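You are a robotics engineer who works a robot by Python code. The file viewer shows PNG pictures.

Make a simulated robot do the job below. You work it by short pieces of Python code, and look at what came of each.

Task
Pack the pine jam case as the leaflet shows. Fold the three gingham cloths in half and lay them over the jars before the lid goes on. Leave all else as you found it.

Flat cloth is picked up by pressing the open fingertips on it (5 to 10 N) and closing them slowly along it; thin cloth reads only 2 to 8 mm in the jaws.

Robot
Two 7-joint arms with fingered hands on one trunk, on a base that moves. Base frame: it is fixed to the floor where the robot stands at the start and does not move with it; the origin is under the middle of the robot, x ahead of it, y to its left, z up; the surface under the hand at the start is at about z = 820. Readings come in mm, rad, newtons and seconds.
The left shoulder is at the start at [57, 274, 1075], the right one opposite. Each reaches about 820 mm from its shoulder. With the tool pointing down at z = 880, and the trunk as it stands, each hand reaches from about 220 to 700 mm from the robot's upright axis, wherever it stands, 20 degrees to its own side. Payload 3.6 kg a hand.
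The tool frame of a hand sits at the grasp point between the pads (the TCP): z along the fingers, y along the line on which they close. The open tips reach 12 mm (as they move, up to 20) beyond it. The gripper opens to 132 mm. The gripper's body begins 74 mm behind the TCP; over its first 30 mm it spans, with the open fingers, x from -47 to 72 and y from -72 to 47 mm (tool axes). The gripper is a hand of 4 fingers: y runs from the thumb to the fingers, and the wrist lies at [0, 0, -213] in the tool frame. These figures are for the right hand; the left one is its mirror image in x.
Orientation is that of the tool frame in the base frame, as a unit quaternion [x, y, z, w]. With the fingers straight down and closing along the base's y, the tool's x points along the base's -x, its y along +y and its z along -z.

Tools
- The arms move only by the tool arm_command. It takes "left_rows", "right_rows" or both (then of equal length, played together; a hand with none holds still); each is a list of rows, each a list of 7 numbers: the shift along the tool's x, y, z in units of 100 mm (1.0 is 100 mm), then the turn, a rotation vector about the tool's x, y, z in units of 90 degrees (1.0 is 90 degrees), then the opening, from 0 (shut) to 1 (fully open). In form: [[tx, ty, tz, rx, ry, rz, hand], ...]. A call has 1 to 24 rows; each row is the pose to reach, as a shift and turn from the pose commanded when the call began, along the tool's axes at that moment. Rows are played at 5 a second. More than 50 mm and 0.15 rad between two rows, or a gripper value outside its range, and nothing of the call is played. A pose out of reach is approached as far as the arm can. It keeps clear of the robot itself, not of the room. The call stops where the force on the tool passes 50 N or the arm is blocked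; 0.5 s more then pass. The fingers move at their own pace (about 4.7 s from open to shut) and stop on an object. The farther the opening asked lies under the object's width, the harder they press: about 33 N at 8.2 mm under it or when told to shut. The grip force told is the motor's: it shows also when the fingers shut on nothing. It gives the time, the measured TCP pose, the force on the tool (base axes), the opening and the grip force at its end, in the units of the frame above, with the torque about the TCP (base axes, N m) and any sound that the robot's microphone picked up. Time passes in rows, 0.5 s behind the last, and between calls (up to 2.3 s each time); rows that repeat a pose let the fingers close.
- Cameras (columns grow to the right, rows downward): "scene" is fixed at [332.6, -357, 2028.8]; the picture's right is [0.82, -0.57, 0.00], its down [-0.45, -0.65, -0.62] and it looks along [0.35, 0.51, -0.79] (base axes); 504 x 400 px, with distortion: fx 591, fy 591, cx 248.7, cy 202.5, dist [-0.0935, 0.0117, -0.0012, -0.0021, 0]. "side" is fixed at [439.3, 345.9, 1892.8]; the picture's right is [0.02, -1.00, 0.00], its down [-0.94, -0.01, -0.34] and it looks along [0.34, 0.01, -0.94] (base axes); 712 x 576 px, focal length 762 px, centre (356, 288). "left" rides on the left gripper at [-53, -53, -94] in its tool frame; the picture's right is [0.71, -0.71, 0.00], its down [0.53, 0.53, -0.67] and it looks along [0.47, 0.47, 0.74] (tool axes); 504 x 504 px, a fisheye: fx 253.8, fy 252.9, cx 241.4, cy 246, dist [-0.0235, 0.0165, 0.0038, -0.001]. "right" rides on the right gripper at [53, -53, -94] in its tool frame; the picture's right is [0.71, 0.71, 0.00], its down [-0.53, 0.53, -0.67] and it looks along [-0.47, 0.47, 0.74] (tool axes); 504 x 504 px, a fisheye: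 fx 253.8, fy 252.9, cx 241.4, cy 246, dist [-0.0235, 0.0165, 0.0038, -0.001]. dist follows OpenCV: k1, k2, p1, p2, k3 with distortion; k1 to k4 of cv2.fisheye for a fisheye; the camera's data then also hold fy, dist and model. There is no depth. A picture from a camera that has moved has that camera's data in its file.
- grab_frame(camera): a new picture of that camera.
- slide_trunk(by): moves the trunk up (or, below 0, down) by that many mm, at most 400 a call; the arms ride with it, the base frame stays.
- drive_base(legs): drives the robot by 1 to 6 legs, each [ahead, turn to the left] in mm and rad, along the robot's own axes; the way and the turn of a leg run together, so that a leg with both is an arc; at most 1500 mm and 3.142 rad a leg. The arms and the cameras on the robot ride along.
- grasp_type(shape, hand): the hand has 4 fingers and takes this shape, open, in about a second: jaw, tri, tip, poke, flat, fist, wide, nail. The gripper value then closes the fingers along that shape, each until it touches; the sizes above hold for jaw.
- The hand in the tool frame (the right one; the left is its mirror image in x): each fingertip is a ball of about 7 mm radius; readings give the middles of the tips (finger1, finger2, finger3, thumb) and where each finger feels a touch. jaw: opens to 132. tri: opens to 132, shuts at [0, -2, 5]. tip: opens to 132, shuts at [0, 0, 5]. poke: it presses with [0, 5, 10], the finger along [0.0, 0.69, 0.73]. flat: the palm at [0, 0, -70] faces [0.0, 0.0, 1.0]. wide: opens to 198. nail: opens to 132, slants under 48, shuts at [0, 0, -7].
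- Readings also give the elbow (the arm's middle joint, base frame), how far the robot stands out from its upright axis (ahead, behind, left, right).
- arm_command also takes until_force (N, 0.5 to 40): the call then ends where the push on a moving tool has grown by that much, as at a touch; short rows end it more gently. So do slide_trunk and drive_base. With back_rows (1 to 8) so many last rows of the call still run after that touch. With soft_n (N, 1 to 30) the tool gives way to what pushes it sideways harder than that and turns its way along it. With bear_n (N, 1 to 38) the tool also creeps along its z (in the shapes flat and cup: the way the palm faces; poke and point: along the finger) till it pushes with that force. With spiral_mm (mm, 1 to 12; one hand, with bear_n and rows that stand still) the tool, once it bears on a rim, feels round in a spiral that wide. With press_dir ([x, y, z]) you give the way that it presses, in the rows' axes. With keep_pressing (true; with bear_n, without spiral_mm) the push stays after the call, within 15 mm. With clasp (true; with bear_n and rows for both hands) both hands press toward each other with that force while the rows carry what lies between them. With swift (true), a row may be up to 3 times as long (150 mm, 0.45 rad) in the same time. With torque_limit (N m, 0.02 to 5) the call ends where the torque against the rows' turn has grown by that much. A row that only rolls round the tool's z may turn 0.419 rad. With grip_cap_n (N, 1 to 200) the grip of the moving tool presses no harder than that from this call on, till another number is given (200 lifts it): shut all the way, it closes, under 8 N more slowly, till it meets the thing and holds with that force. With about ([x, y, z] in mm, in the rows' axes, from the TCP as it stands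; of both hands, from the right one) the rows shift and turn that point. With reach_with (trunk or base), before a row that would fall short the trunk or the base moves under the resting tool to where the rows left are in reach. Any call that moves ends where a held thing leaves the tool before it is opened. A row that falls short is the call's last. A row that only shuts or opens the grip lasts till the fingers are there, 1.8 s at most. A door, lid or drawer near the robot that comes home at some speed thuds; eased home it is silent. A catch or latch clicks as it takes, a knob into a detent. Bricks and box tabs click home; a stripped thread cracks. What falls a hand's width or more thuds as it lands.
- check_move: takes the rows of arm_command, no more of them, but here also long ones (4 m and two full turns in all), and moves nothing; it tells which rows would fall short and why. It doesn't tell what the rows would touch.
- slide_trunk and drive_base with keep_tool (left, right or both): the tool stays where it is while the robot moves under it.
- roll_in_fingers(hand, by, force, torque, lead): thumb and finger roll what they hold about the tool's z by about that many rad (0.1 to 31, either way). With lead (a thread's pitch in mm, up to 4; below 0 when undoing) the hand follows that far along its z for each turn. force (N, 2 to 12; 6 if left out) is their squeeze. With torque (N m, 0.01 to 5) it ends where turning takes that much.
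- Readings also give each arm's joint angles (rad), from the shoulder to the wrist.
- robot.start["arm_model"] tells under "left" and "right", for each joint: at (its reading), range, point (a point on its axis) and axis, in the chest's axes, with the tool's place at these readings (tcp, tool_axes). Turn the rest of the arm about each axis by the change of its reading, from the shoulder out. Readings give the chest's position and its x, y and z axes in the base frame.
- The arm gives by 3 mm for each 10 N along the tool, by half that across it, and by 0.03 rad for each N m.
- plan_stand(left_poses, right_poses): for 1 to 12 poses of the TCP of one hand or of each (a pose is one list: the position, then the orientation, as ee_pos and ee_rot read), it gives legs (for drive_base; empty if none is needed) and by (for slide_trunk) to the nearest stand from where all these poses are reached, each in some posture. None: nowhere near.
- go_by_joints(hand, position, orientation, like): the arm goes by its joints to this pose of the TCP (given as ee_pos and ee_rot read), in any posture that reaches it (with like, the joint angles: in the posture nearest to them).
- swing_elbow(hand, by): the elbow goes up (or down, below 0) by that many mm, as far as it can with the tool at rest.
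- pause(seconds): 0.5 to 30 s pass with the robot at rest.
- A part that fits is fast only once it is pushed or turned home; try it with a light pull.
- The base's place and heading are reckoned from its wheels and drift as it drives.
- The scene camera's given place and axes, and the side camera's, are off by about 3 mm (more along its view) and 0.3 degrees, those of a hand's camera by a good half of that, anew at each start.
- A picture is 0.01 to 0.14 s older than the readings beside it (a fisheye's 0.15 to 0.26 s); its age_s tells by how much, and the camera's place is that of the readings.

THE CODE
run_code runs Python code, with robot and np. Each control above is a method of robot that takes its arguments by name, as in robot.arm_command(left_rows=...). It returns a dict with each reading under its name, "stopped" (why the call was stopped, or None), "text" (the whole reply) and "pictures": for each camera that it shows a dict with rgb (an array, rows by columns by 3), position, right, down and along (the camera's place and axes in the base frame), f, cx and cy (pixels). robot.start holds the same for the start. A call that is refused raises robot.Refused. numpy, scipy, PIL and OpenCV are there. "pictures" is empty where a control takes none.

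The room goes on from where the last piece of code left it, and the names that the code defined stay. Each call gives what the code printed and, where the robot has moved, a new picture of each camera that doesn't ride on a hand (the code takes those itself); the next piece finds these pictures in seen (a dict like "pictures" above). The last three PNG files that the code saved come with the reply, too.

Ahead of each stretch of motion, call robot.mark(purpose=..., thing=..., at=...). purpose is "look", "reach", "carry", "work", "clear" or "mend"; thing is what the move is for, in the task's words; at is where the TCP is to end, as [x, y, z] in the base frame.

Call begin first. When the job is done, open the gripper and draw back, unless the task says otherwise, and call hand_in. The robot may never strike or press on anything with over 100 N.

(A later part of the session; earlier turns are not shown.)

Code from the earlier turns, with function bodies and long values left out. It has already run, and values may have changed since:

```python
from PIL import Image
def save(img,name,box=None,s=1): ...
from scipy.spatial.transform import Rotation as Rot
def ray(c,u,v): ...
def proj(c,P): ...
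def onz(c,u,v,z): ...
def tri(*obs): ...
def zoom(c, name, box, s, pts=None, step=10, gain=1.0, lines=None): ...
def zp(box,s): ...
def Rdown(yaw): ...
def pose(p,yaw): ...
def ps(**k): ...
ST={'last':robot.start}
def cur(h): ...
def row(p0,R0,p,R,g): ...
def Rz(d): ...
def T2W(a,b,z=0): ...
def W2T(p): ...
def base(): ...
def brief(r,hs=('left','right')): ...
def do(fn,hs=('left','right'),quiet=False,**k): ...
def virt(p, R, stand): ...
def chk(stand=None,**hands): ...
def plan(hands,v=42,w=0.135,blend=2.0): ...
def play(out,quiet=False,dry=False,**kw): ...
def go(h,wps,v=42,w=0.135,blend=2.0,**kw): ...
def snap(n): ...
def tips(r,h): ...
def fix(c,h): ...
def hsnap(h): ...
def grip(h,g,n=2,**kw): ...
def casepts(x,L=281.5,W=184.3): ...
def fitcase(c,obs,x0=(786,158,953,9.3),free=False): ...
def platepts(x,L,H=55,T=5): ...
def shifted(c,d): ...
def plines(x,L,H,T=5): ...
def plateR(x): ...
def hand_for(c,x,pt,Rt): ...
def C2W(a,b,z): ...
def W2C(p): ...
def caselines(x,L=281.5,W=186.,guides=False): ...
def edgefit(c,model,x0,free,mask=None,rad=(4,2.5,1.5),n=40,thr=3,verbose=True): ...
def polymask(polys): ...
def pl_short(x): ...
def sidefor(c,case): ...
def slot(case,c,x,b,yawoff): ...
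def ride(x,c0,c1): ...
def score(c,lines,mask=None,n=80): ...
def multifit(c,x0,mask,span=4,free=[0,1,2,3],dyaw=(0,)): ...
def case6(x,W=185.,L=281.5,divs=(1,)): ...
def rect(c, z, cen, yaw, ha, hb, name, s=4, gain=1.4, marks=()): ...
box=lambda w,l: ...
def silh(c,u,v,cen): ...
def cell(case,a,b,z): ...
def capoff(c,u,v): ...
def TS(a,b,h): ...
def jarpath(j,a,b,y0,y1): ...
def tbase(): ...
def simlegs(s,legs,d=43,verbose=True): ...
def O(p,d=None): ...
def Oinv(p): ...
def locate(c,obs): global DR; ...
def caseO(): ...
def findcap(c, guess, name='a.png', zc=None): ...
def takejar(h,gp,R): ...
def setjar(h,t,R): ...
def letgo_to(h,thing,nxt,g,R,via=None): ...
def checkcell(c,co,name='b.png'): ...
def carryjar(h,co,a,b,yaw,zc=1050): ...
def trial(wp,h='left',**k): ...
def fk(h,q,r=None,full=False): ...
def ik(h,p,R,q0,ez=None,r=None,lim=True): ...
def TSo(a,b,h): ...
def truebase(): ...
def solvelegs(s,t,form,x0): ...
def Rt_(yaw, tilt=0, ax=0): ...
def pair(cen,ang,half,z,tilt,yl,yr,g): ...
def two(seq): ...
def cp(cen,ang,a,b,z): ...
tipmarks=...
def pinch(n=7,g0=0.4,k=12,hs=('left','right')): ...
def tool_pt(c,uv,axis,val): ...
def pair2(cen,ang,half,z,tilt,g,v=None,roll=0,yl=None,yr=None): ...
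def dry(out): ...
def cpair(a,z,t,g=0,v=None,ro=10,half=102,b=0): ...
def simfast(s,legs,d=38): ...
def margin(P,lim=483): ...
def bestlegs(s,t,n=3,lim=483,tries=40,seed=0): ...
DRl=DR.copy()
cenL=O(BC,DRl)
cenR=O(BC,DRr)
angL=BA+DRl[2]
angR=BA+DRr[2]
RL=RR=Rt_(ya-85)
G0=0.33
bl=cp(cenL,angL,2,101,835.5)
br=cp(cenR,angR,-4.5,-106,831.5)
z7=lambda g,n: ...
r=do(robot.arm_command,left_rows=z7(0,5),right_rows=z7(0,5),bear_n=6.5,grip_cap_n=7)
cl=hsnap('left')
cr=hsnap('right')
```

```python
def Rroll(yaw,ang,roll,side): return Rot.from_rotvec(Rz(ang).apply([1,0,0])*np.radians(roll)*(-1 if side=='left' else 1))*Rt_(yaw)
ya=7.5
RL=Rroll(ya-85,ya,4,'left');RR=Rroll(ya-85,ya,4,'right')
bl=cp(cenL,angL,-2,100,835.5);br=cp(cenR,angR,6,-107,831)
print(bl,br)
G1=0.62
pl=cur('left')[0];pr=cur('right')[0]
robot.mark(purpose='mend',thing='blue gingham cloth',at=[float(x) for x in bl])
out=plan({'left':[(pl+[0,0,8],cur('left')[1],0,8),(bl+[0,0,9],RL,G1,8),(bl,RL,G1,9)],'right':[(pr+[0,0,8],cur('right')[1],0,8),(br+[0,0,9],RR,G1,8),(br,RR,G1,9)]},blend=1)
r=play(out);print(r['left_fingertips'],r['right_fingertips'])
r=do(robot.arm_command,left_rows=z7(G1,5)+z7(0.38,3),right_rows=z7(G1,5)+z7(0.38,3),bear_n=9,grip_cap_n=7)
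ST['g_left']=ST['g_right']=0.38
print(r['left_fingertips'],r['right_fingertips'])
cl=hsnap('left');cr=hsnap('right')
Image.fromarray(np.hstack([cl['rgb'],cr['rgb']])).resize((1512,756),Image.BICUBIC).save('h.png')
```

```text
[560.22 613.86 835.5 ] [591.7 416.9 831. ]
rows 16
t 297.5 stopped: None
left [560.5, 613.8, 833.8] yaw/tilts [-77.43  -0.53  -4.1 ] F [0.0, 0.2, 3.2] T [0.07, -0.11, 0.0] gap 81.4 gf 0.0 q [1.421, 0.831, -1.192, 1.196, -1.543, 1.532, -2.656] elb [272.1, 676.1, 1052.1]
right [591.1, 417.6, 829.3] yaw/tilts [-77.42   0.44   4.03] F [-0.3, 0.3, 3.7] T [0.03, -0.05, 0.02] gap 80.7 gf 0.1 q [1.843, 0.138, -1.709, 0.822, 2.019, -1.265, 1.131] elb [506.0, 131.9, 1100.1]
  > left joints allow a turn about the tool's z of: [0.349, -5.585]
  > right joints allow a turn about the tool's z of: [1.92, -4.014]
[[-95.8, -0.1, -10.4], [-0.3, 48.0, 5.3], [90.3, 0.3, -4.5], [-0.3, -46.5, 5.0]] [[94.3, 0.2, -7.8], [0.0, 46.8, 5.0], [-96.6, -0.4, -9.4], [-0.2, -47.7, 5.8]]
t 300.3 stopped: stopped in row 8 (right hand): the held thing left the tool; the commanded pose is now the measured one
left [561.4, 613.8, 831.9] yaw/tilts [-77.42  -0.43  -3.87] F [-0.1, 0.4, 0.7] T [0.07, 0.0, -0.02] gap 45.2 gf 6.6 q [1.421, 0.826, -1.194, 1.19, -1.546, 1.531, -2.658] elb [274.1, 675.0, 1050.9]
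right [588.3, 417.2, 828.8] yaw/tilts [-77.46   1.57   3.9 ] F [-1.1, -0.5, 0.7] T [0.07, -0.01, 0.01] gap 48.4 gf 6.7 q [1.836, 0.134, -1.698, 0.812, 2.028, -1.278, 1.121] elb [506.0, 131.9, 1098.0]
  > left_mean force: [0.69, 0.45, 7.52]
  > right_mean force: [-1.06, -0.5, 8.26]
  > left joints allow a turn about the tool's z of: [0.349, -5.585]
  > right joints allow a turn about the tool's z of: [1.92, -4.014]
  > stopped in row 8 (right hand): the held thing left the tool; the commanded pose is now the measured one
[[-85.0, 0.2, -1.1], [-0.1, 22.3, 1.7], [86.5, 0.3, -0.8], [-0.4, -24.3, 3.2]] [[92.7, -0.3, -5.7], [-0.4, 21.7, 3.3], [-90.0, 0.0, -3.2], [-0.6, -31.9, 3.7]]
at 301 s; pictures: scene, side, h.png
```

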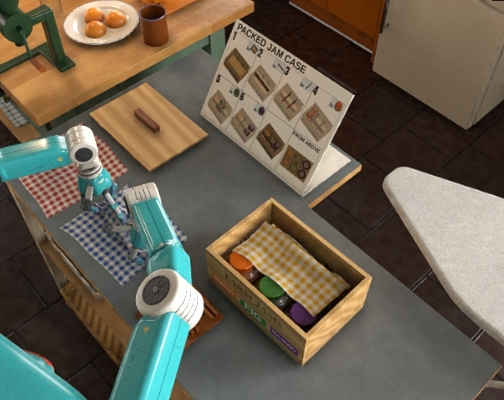

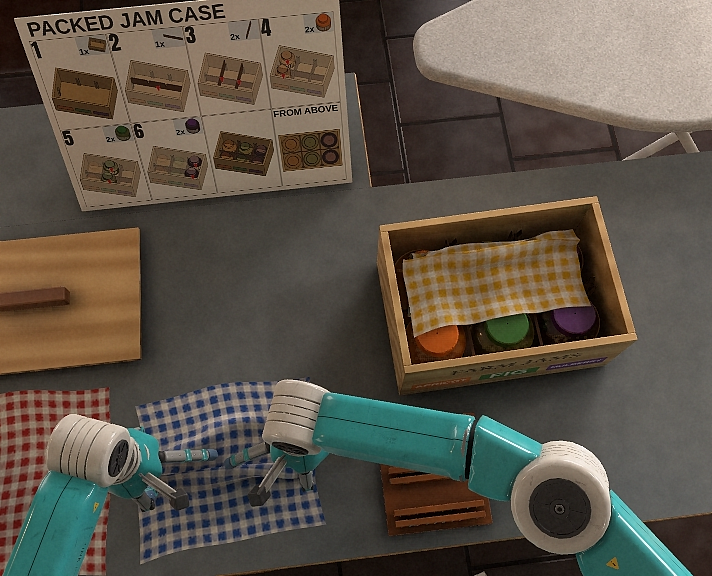

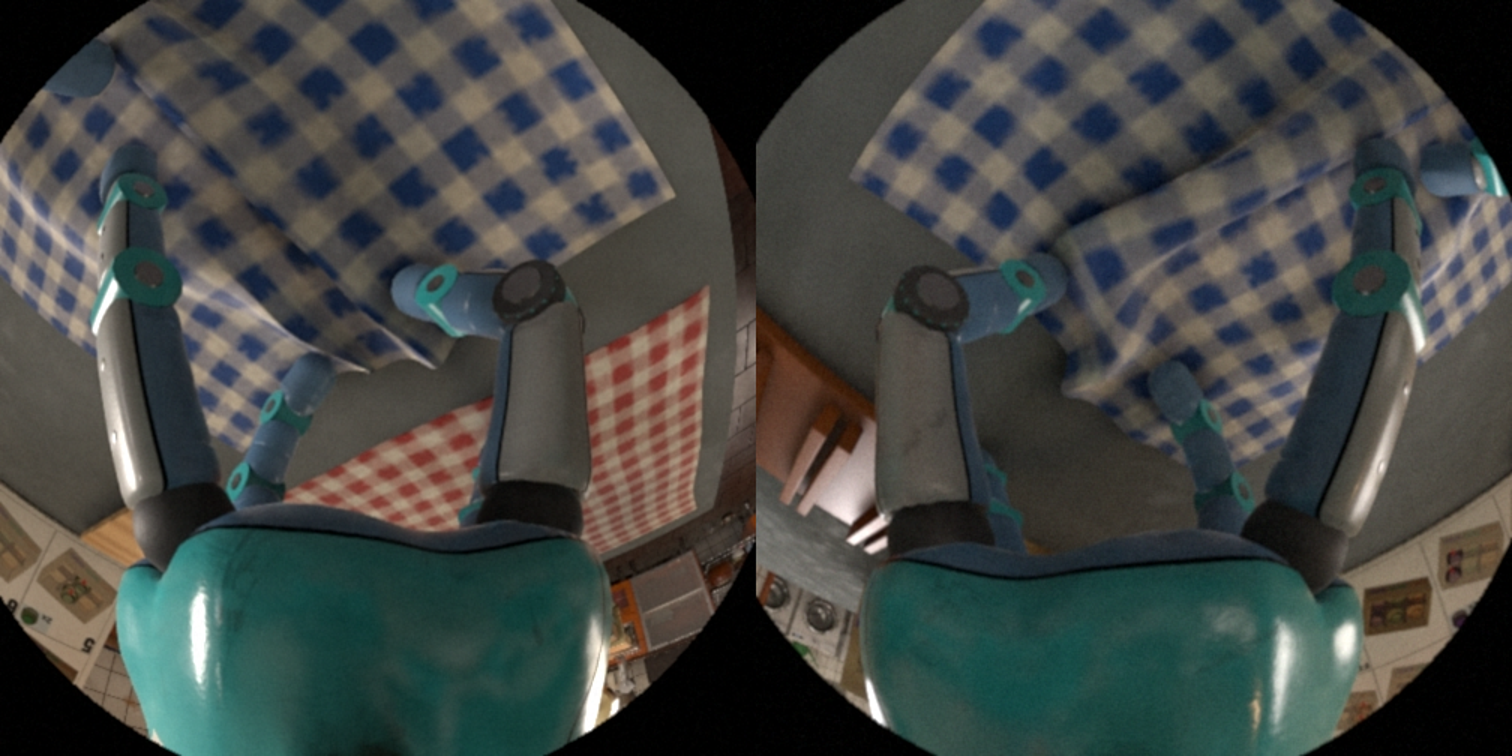

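```python
r=ST['last']
zoom(cl,'a.png',(100,60,380,300),4,step=20,gain=1.5)
zoom(cr,'b.png',(140,60,420,300),4,step=20,gain=1.5)
s1=snap('side');zoom(s1,'c.png',(120,370,340,570),5,step=20,gain=1.4)
```

```text
at 301 s; pictures: a.png, b.png, c.png
```

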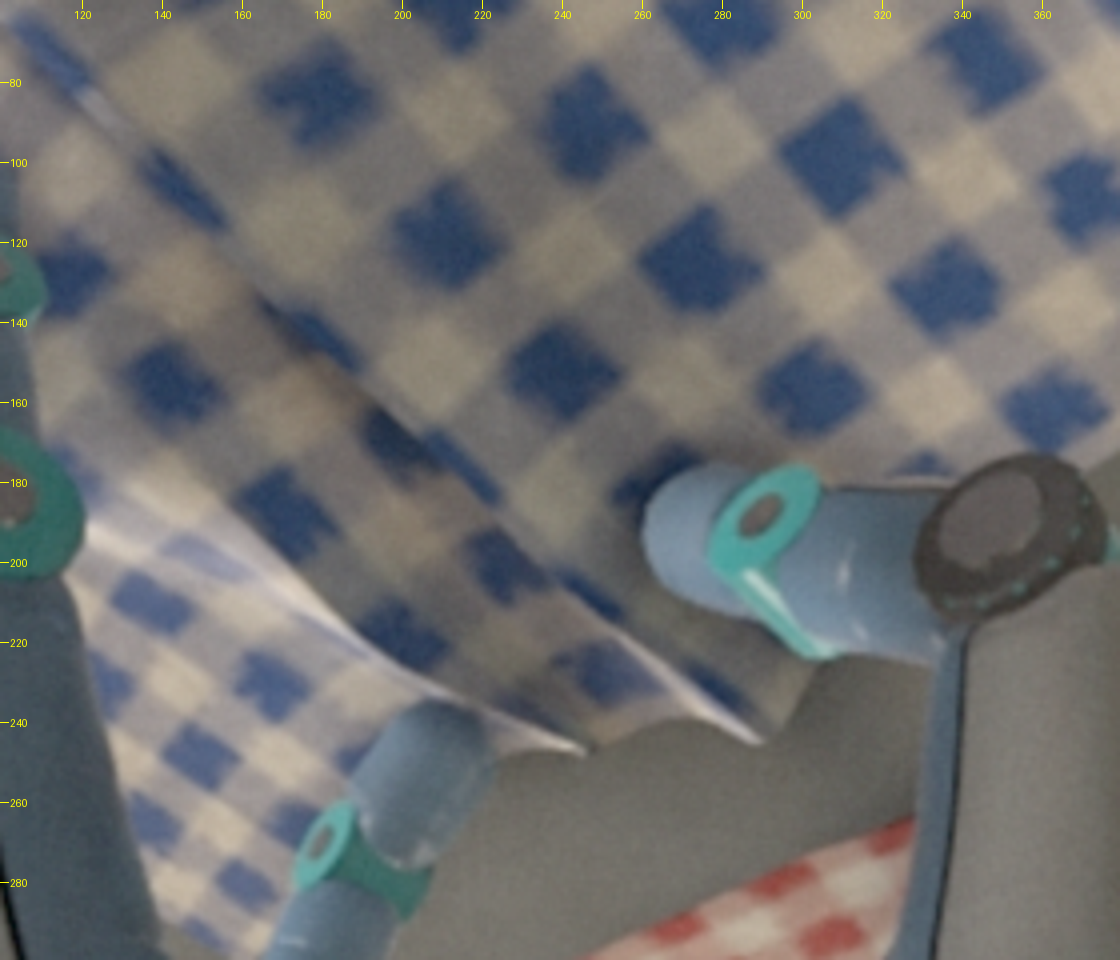

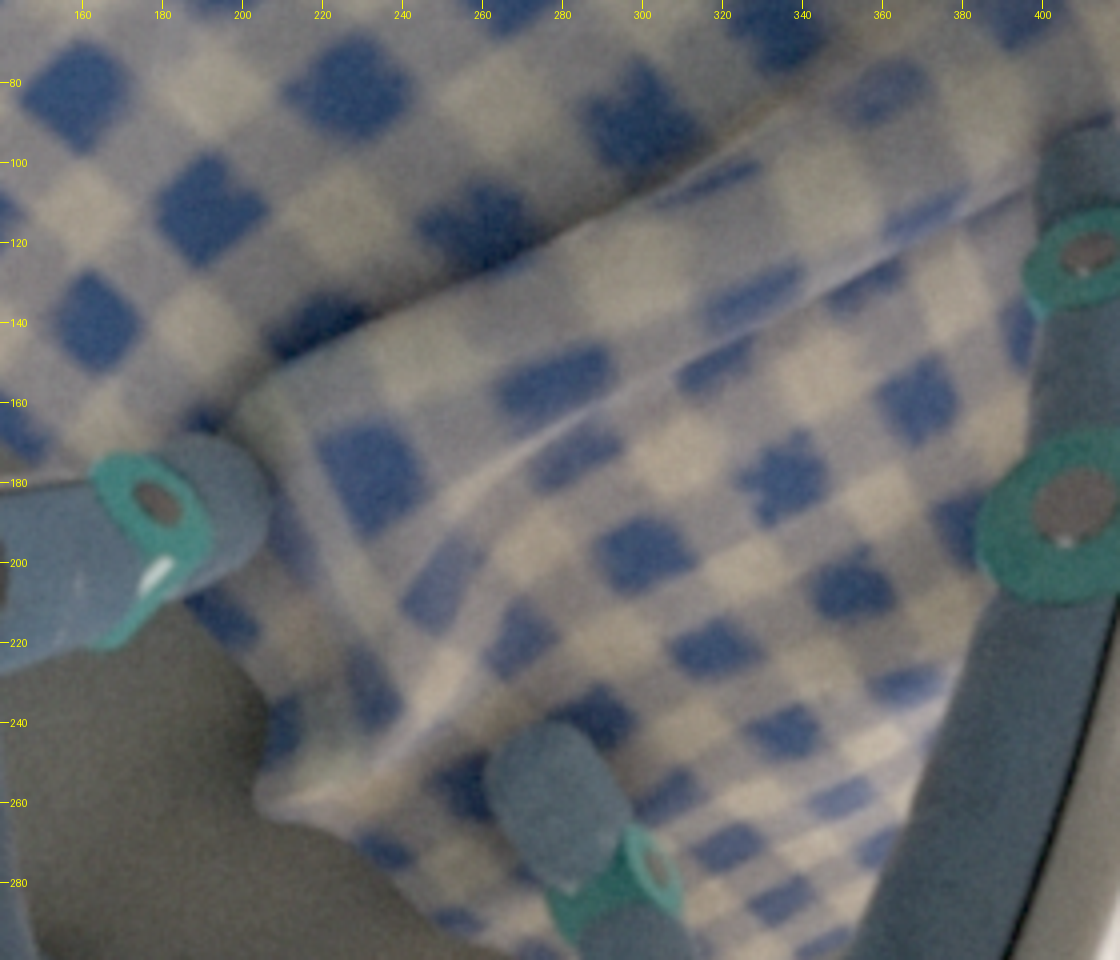

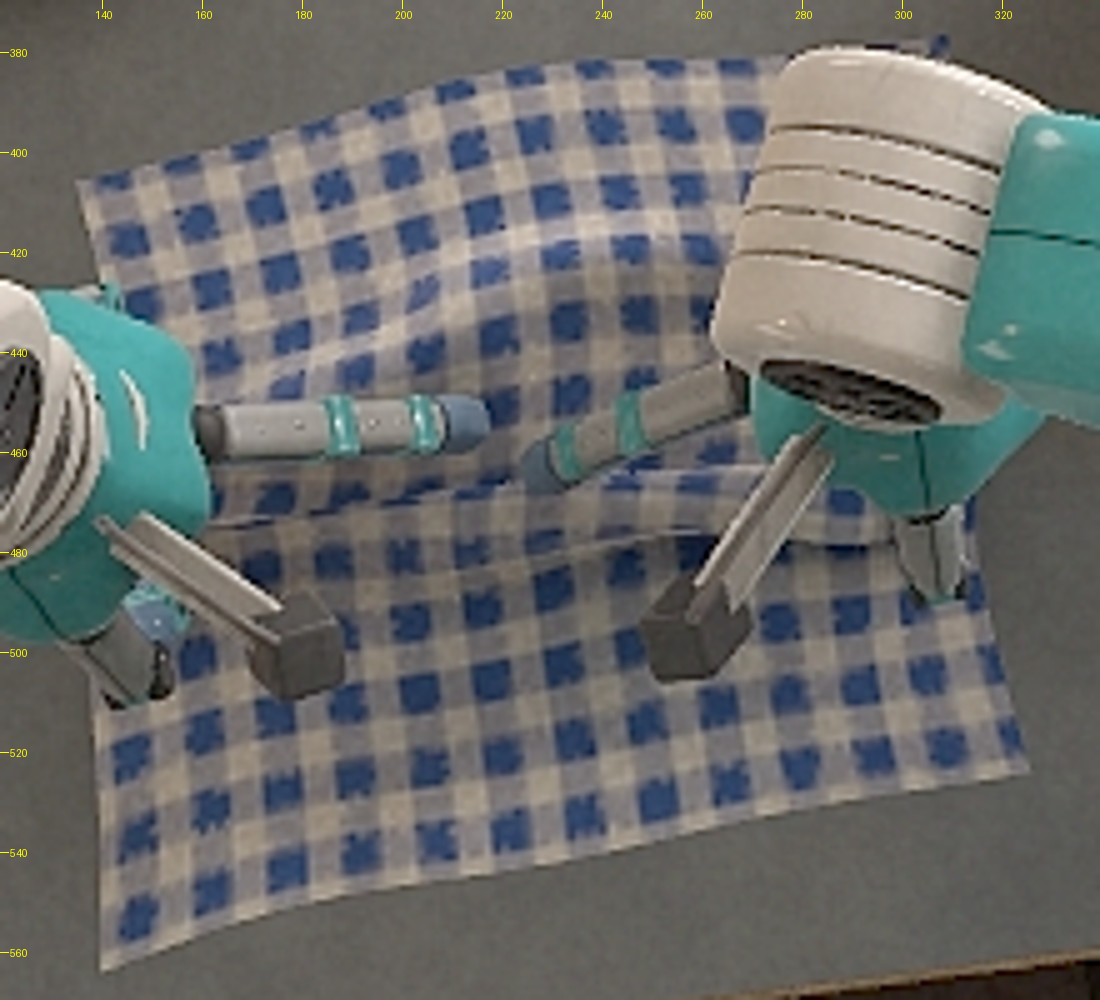

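```python
pl=cur('left')[0];pr=cur('right')[0]
ST['g_left']=ST['g_right']=0.37
out=plan({'left':[(pl+[0,0,20],RL,0.37,8),(pl+[0,0,27],RL,0.22,8)],'right':[(pr+[0,0,20],RR,0.37,8),(pr+[0,0,27],RR,0.22,8)]},blend=1)
r=play(out);print(r['left_fingertips'],r['right_fingertips'])
cl=hsnap('left');cr=hsnap('right')
Image.fromarray(np.hstack([cl['rgb'],cr['rgb']])).resize((1512,756),Image.BICUBIC).save('h.png')
rect(cl,821.5,cenL,angL,140,150,'a.png',s=3,gain=1.4,marks=tipmarks(r,cenL,angL))
rect(cr,816.5,cenR,angR,140,150,'b.png',s=3,gain=1.4,marks=tipmarks(r,cenR,angR))
```

```text
rows 7
t 302.7 stopped: None
left [561.3, 613.5, 857.7] yaw/tilts [-77.43  -0.53  -4.1 ] F [0.0, 0.0, -0.2] T [0.02, -0.01, -0.02] gap 30.9 gf 6.6 q [1.457, 0.843, -1.18, 1.197, -1.524, 1.573, -2.653] elb [273.1, 676.0, 1064.1]
right [589.3, 418.0, 854.7] yaw/tilts [-77.58   0.35   3.96] F [-0.2, -0.3, 0.0] T [0.04, -0.04, 0.0] gap 33.5 gf 3.0 q [1.88, 0.161, -1.677, 0.845, 2.021, -1.304, 1.145] elb [506.1, 129.0, 1114.2]
  > left joints allow a turn about the tool's z of: [0.349, -5.585]
  > right joints allow a turn about the tool's z of: [1.92, -4.189]
[[-92.4, -0.6, -7.0], [-0.8, 17.5, 2.9], [93.7, -0.3, -8.0], [0.4, -18.8, 2.8]] [[93.0, -0.1, -6.5], [0.1, 21.9, 4.2], [-94.5, -0.3, -9.0], [0.0, -23.2, 3.8]]
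at 303 s; pictures: scene, side, h.png, a.png, b.png
```

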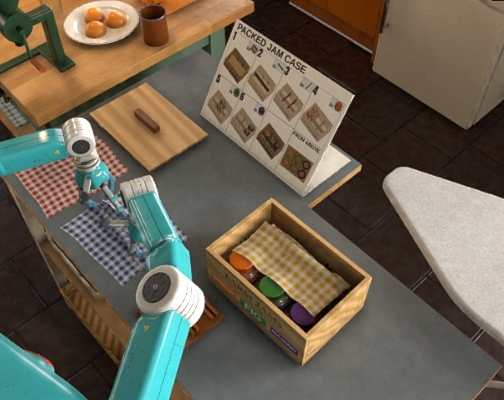

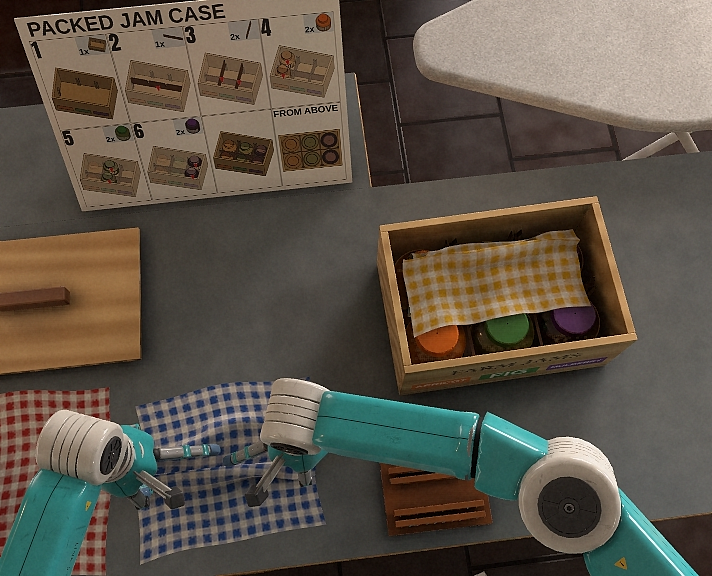

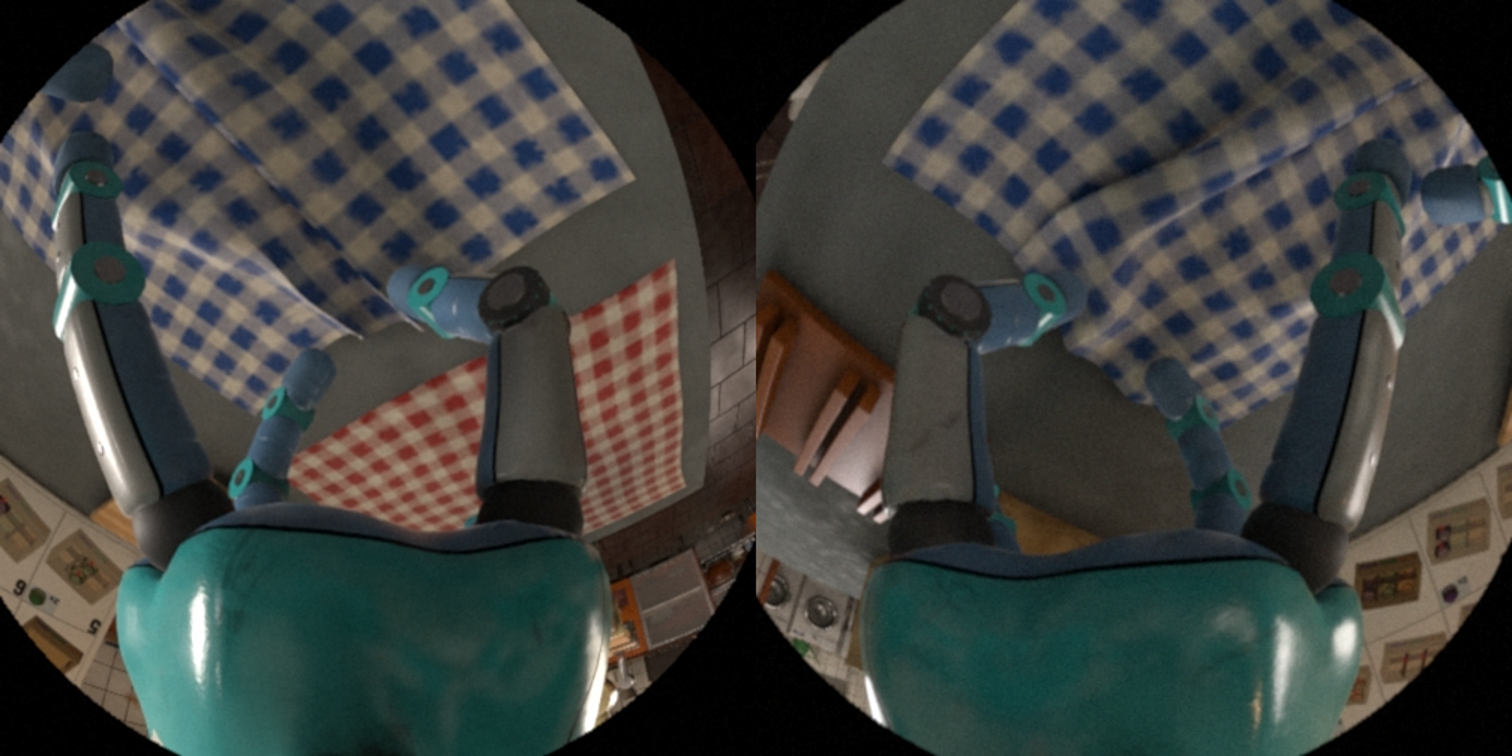

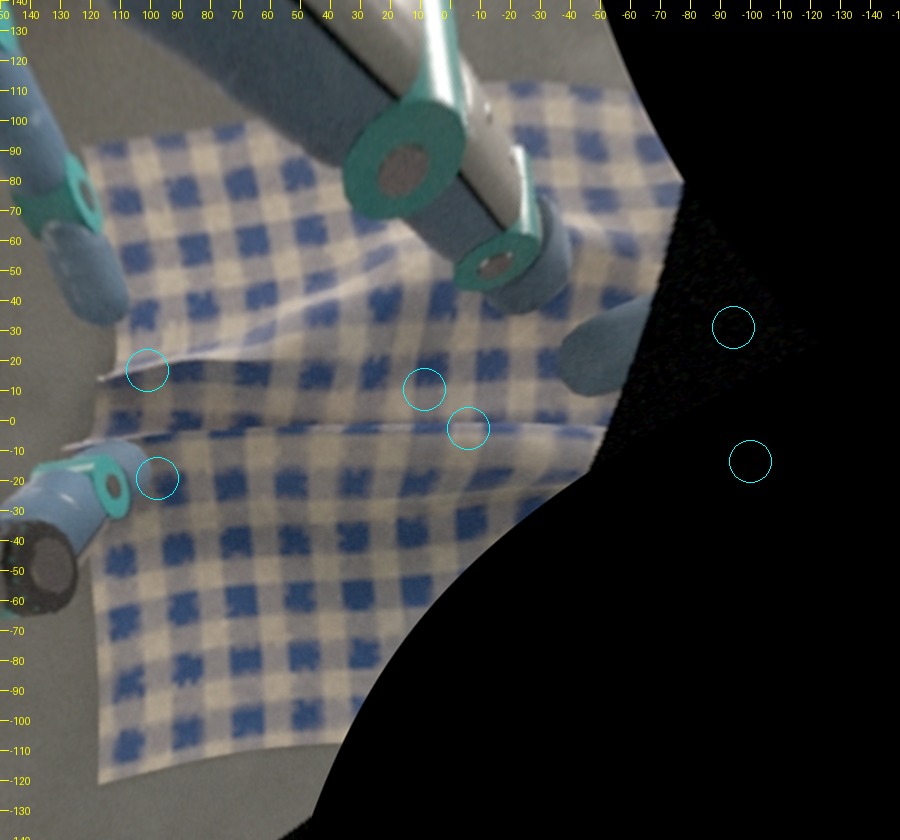

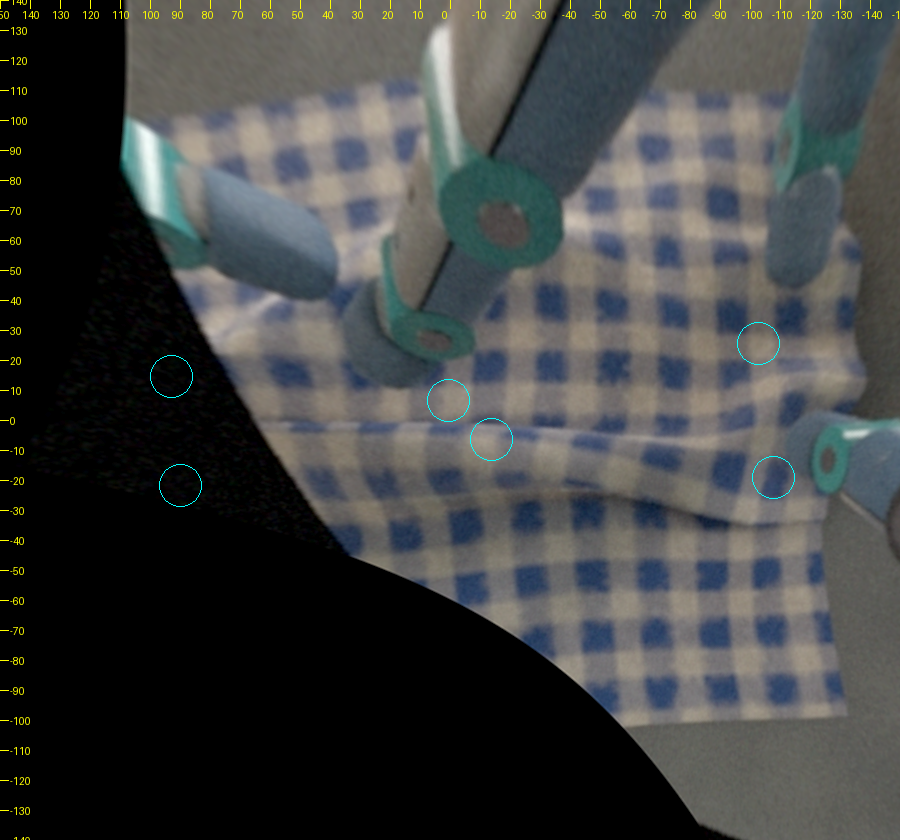

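```python
bl=cp(cenL,angL,-7,99,836);br=cp(cenR,angR,-7,-106,832)
gl,gr=0.14,0.19
ST['g_left']=ST['g_right']=0.22
out=plan({'left':[(bl+[0,0,16],RL,gl,8),(bl,RL,gl,8)],'right':[(br+[0,0,16],RR,gr,8),(br,RR,gr,8)]},blend=1)
r=play(out);print(r['left_fingertips'],r['right_fingertips'])
robot.mark(purpose='work',thing='blue gingham cloth',at=[float(x) for x in bl])
r=do(robot.arm_command,left_rows=z7(gl,3)+z7(0,4),right_rows=z7(gr,3)+z7(0,4),bear_n=6.5,grip_cap_n=7)
ST['g_left']=ST['g_right']=0
print(r['left_fingertips'],r['right_fingertips'])
cl=hsnap('left');cr=hsnap('right')
Image.fromarray(np.hstack([cl['rgb'],cr['rgb']])).resize((1512,756),Image.BICUBIC).save('h.png')
```

```text
rows 5
t 304.2 stopped: None
left [555.5, 613.5, 835.7] yaw/tilts [-77.59  -0.53  -4.1 ] F [0.1, -0.1, 0.1] T [0.01, 0.02, -0.01] gap 17.7 gf 0.0 q [1.417, 0.852, -1.189, 1.232, -1.541, 1.536, -2.641] elb [268.0, 680.9, 1053.0]
right [578.9, 415.5, 831.8] yaw/tilts [-77.58   0.35   3.96] F [0.0, -0.6, 0.0] T [0.09, -0.02, 0.02] gap 25.0 gf 0.0 q [1.852, 0.168, -1.689, 0.915, 1.99, -1.253, 1.196] elb [510.0, 125.9, 1106.0]
  > left joints allow a turn about the tool's z of: [0.349, -5.585]
  > right joints allow a turn about the tool's z of: [1.92, -4.189]
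[[-95.4, 0.2, -10.8], [-0.3, 15.0, 4.6], [96.4, 0.2, -9.5], [0.9, -15.6, 6.3]] [[96.5, 0.6, -9.4], [-0.2, 18.7, 4.7], [-92.2, -0.3, -6.8], [0.0, -19.3, 4.8]]
t 307.8 stopped: None
left [554.9, 612.4, 831.3] yaw/tilts [-77.42  -0.46  -3.46] F [-1.8, -0.6, 6.5] T [0.29, 0.11, -0.02] gap 13.1 gf 7.0 q [1.412, 0.845, -1.196, 1.232, -1.552, 1.529, -2.635] elb [269.0, 679.8, 1051.1]
right [578.9, 416.5, 827.8] yaw/tilts [-77.59   0.46   4.19] F [-0.6, -0.6, 6.4] T [0.06, -0.03, -0.05] gap 11.1 gf 7.1 q [1.84, 0.159, -1.688, 0.899, 1.983, -1.25, 1.19] elb [509.9, 127.0, 1102.1]
  > left_mean force: [-0.96, -0.01, 5.25]
  > right_mean force: [-0.98, -0.56, 5.41]
  > right_touch: [-, -, [-83.1, -0.2, 6.2], -]
  > left joints allow a turn about the tool's z of: [0.349, -5.585]
  > right joints allow a turn about the tool's z of: [1.92, -4.189]
[[-76.2, -0.5, 4.5], [0.2, 3.6, 1.7], [85.8, 0.7, -0.5], [0.0, -9.8, 2.8]] [[85.6, 0.1, -1.6], [-1.2, 3.5, 2.4], [-82.0, -0.3, 0.6], [-0.1, -11.2, 2.6]]
at 308 s; pictures: scene, side, h.png
```

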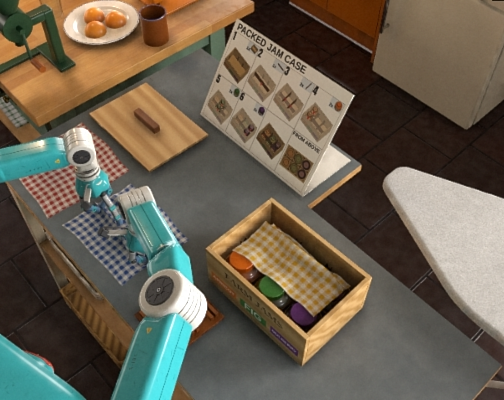

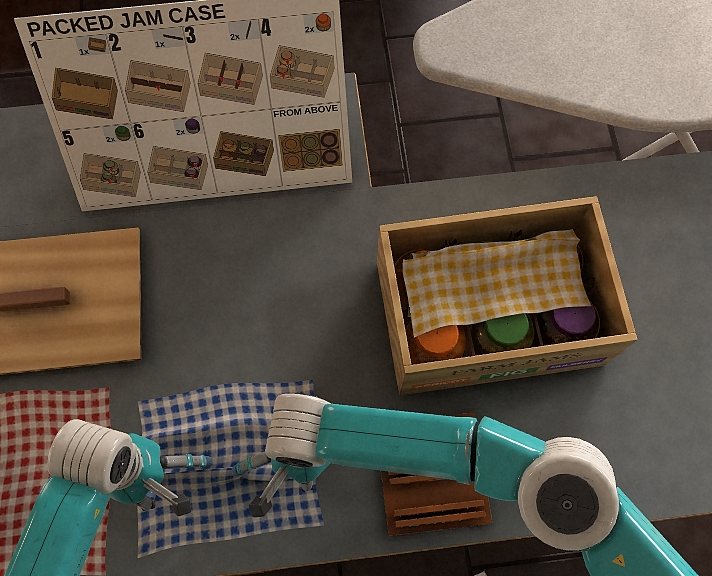

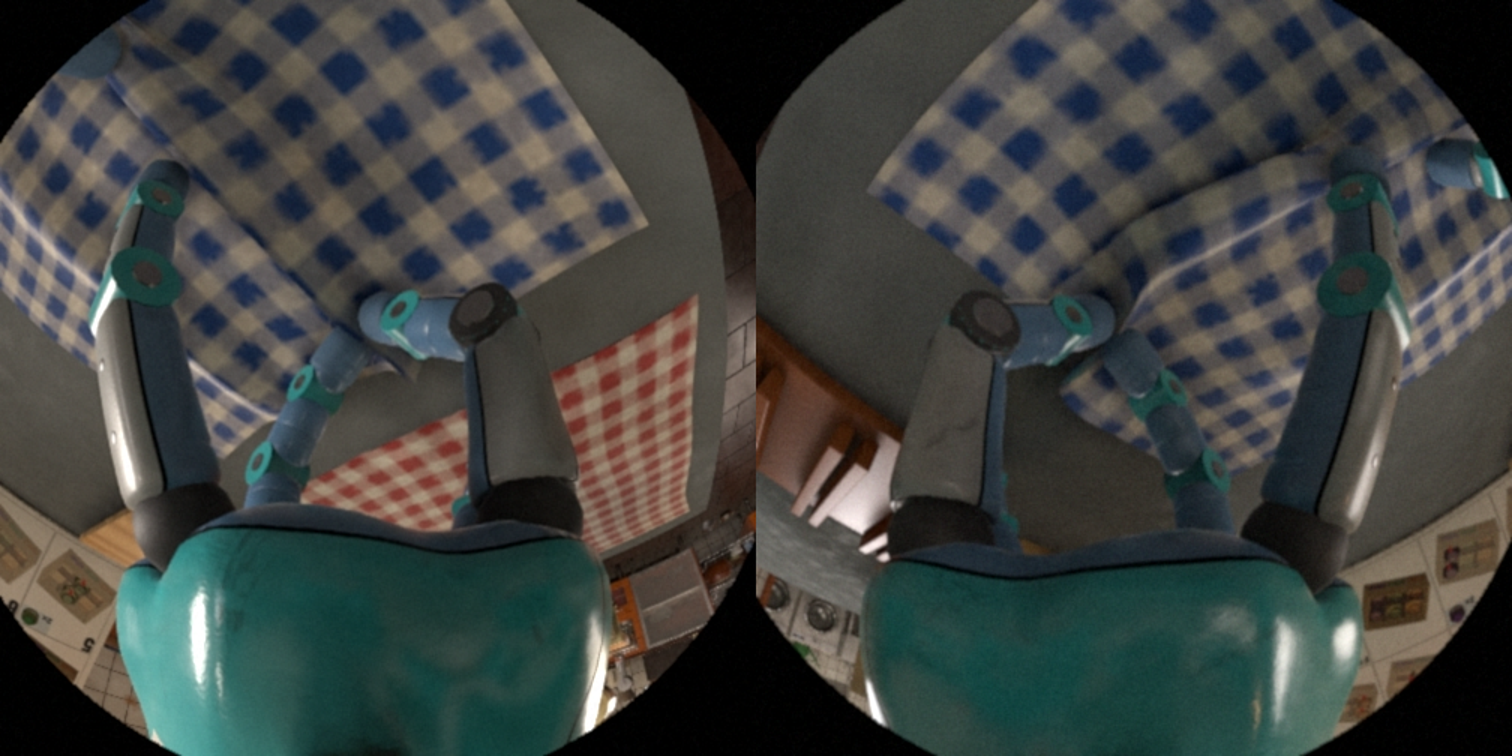

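```python
DR=DRl.copy();tb=truebase();print(tb)
leg=[[52.,float(np.radians(-23.5))]];S2=simlegs(tb,leg,d=38)[0]
def body2O(x,y):
    b=base();return Rz(np.degrees(b[2])).apply([x,y,0])+[b[0],b[1],0]
hd=np.degrees(base()[2])
# where the cloth should hang in the body frame: in front of the case after the turn
fr=Rz(-S2[2]).apply([803-165-S2[0],46-S2[1],0]);angB=1.4-S2[2];print(fr,angB)
DRR=np.array([4.,7,0])
pl=cur('left')[0];pr=cur('right')[0]-DRR;c0=(pl+pr)/2;a0=np.degrees(np.arctan2(-(pl-pr)[0],(pl-pr)[1]));print(c0,a0,np.linalg.norm((pl-pr)[:2]))
cB=body2O(fr[0],fr[1])
seq=[pair2(c0,a0,103,850,0,0,8,roll=6),pair2(c0,a0,104,945,0,0,20,roll=10),pair2(c0*.75+cB*.25,a0+5,104,990,0,0,26,roll=10),pair2(cB,hd+angB,104,1000,0,0,30,roll=10)]
out=plan(two(seq),blend=2);t=dry(out);print(len(out['left']),t)
Cf=caseO()
lay=[pair2(cell(Cf,a_,0,0),Cf[3],104,z_,t_,0,roll=10) for a_,z_,t_ in [(-90,988,4),(-15,972,9),(35,938,12),(50,955,18)]]
r=chk(TSo(*S2),left=[s[0] for s in lay],right=[s[1] for s in lay])
```

```text
[140.88 151.68  15.52]
end [194.57 170.51  -7.98] max corner 482 min a 141
[456.42 -61.76   0.  ] 9.378618293043504
[564.9  510.95 829.55] 5.629501068372204 203.88332447750597
19 every row is in reach
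every row is in reach
at 308 s; pictures: scene, side
```

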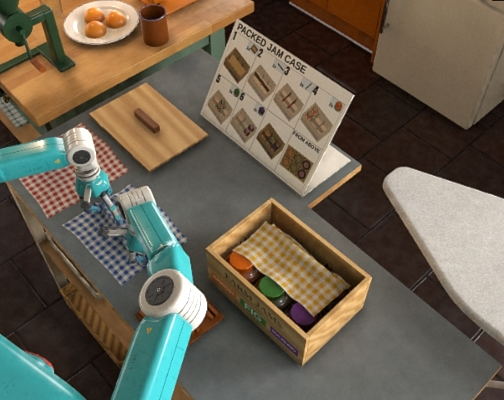

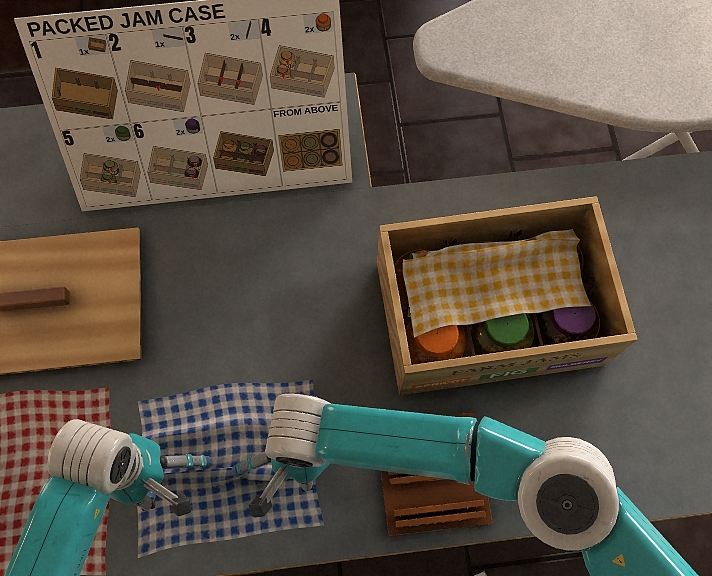

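```python
robot.mark(purpose='carry',thing='blue gingham cloth',at=[float(x) for x in seq[-1][0][0]])
r=play(out,grip_cap_n=20);print(r['left_fingertips'],r['right_fingertips'])
cl=hsnap('left');cr=hsnap('right')
Image.fromarray(np.hstack([cl['rgb'],cr['rgb']])).resize((1512,756),Image.BICUBIC).save('h.png')
s2=snap('scene');zoom(s2,'c.png',(70,190,270,390),5,step=20,gain=1.3)
s1=snap('side');zoom(s1,'a.png',(230,340,510,560),4,step=20,gain=1.3)
```

```text
rows 19
t 312.7 stopped: None
left [505.5, 369.2, 998.1] yaw/tilts [-54.62  -5.12  -9.1 ] F [0.8, -1.2, 0.0] T [0.03, 0.02, -0.03] gap 10.3 gf 20.4 q [1.759, 0.71, -1.094, 1.672, -1.321, 1.599, -1.517] elb [310.0, 622.1, 1142.1]
right [617.5, 196.5, 997.2] yaw/tilts [-54.33   5.16   8.32] F [-1.2, 0.8, 0.0] T [0.06, -0.09, 0.0] gap 9.5 gf 20.0 q [1.93, 1.009, -1.487, 1.614, 2.091, -1.454, 0.733] elb [552.0, -112.2, 1194.9]
  > left joints allow a turn about the tool's z of: [1.396, -5.411]
  > right joints allow a turn about the tool's z of: [2.793, -3.84]
[[-76.2, -0.5, 4.5], [-0.3, 2.6, 1.1], [80.8, 0.3, 2.1], [0.4, -8.4, 3.5]] [[74.4, -0.3, 3.9], [-0.5, 0.0, 0.5], [-76.1, 0.1, 4.5], [-0.5, -10.4, 2.9]]
at 316 s; pictures: scene, side, h.png, c.png, a.png
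```

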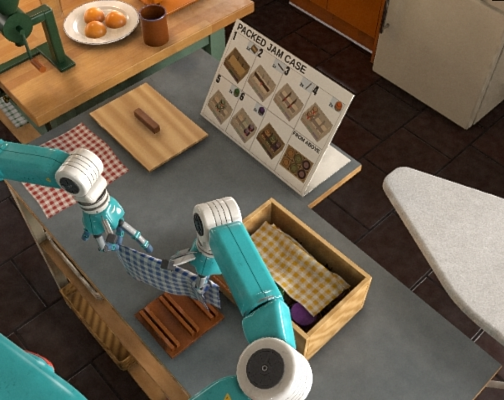

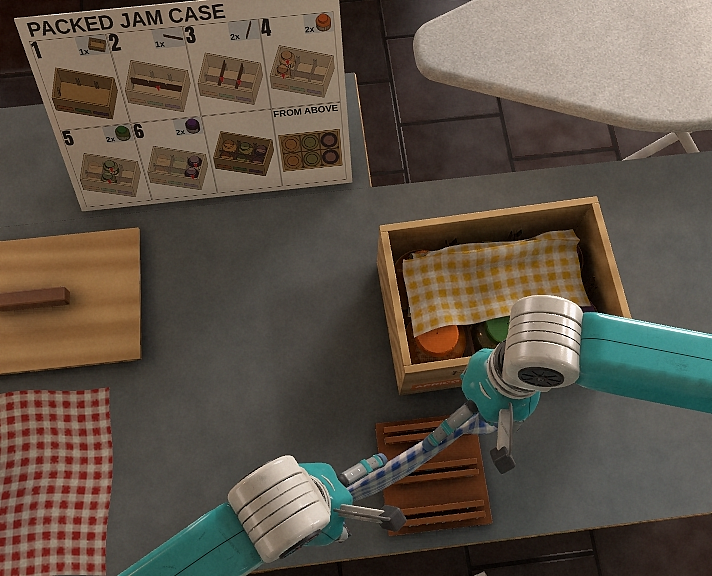

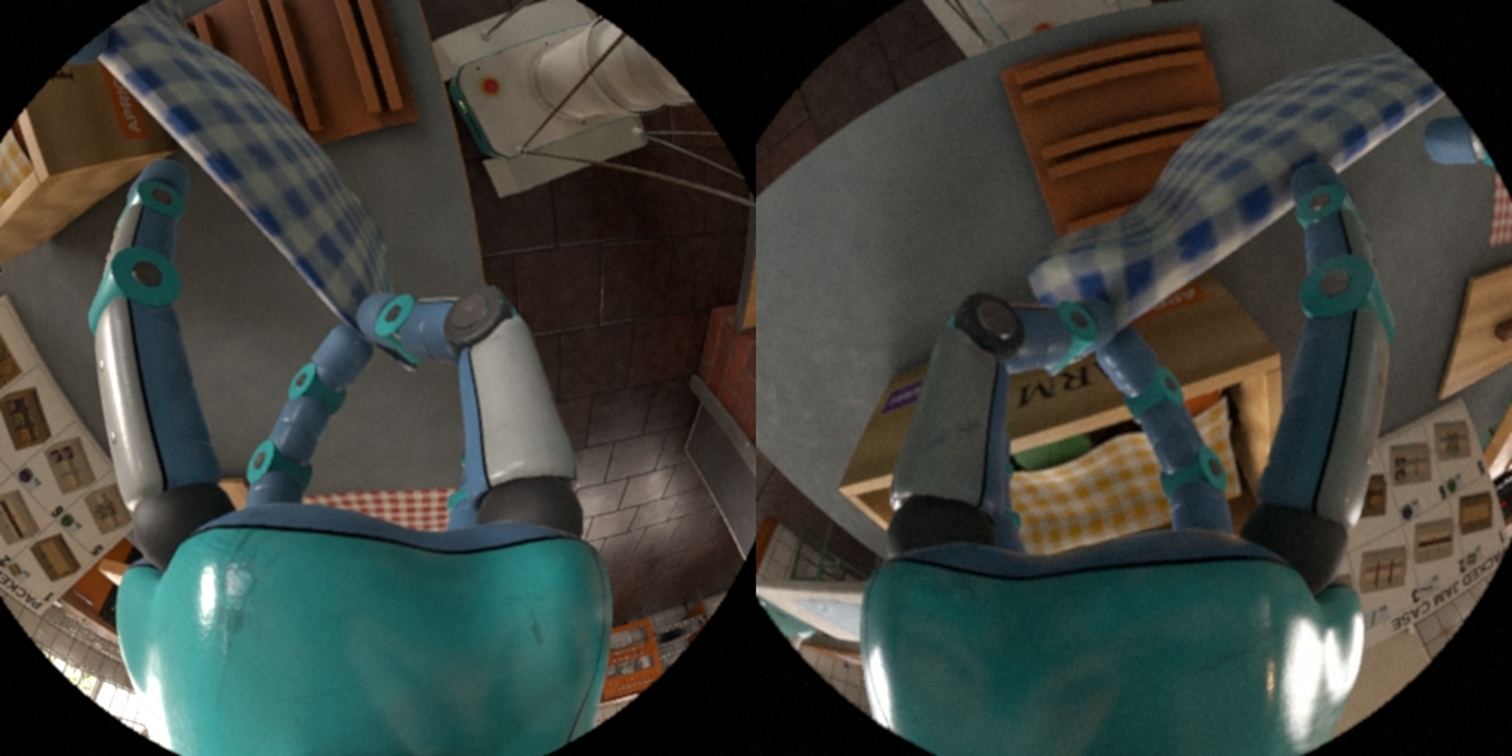

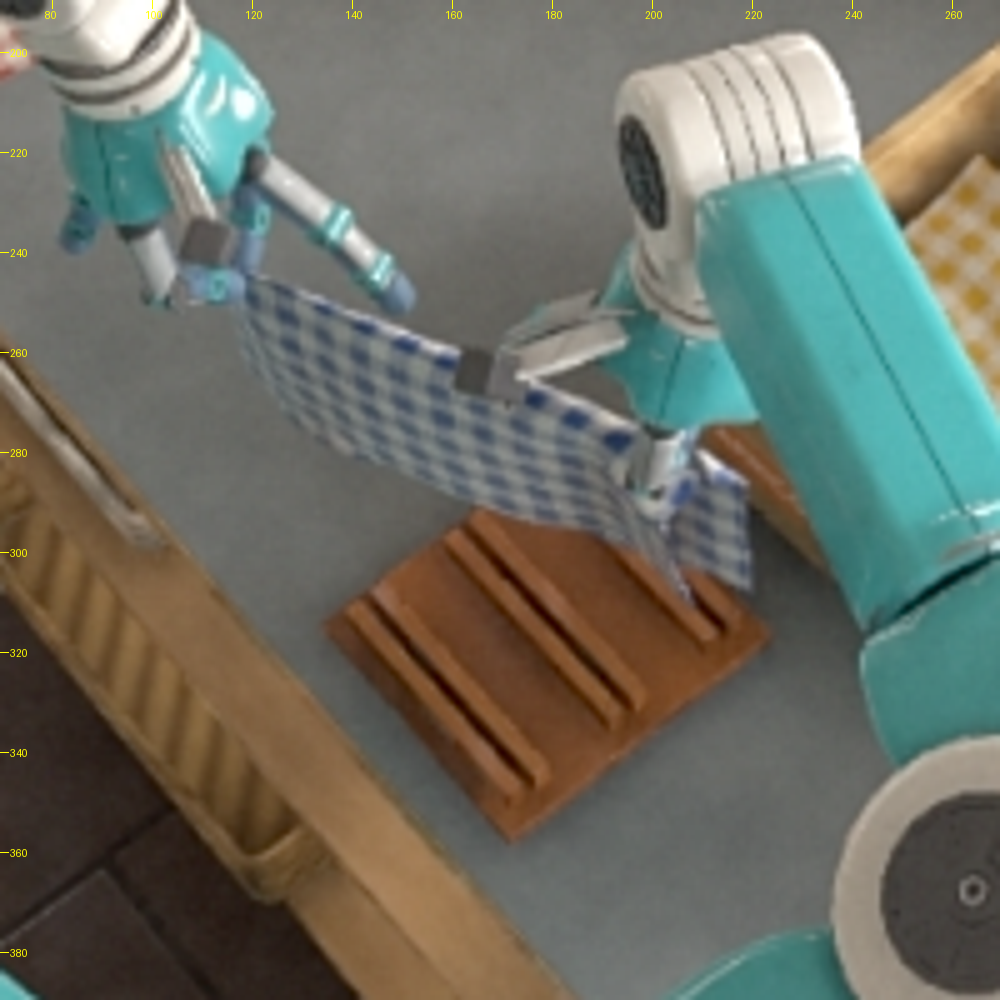

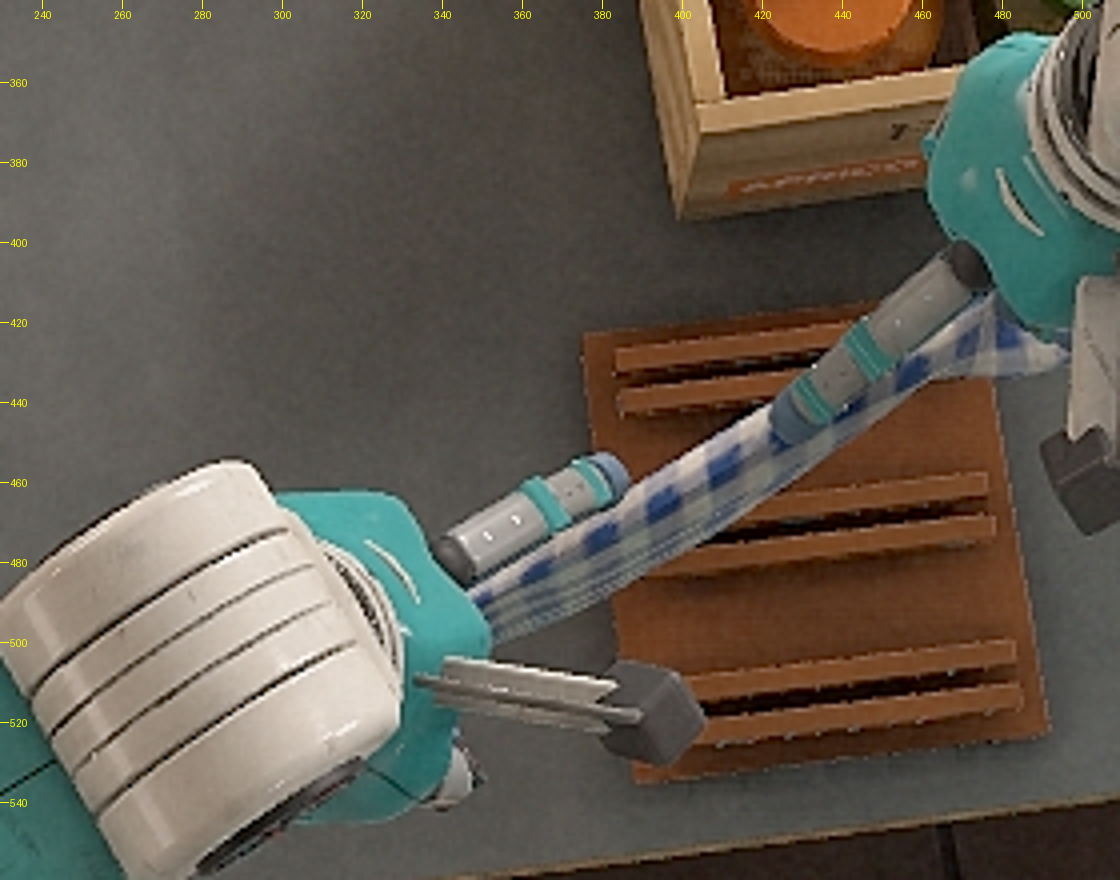

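```python
robot.mark(purpose='carry',thing='blue gingham cloth',at=[float(x) for x in cell(caseO(),-165,104,1000)])
r=do(robot.drive_base,legs=leg);print(truebase())
cl=hsnap('left');cr=hsnap('right')
CO=caseO();print(CO)
mk=box(185.5/2,281.5/2)+box(205.5/2,301.5/2)
rect(cl,954,CO[:2],CO[3],130,190,'a.png',s=3,gain=1.5,marks=mk)
rect(cr,954,CO[:2]+DRR[:2],CO[3],130,190,'b.png',s=3,gain=1.5,marks=mk)
s2=snap('scene');zoom(s2,'c.png',(150,200,350,400),5,step=20,gain=1.3)
```

```text
t 318.7 stopped: None
left [602.5, 222.0, 998.3] yaw/tilts [-78.03  -1.09 -10.33] F [0.1, -2.4, 0.2] T [0.06, -0.02, -0.02] gap 10.5 gf 20.6 q [1.761, 0.709, -1.094, 1.67, -1.321, 1.599, -1.515] elb [524.8, 533.0, 1141.9]
right [635.7, 18.8, 997.4] yaw/tilts [-77.82   1.45   9.72] F [-0.6, 1.8, -0.1] T [0.02, -0.06, 0.0] gap 9.4 gf 20.1 q [1.929, 1.011, -1.485, 1.616, 2.091, -1.456, 0.733] elb [452.0, -237.0, 1195.2]
[191.97 173.14  -8.31]
[784.34 133.6  954.     7.55]
at 322 s; pictures: scene, side, a.png, b.png, c.png
```

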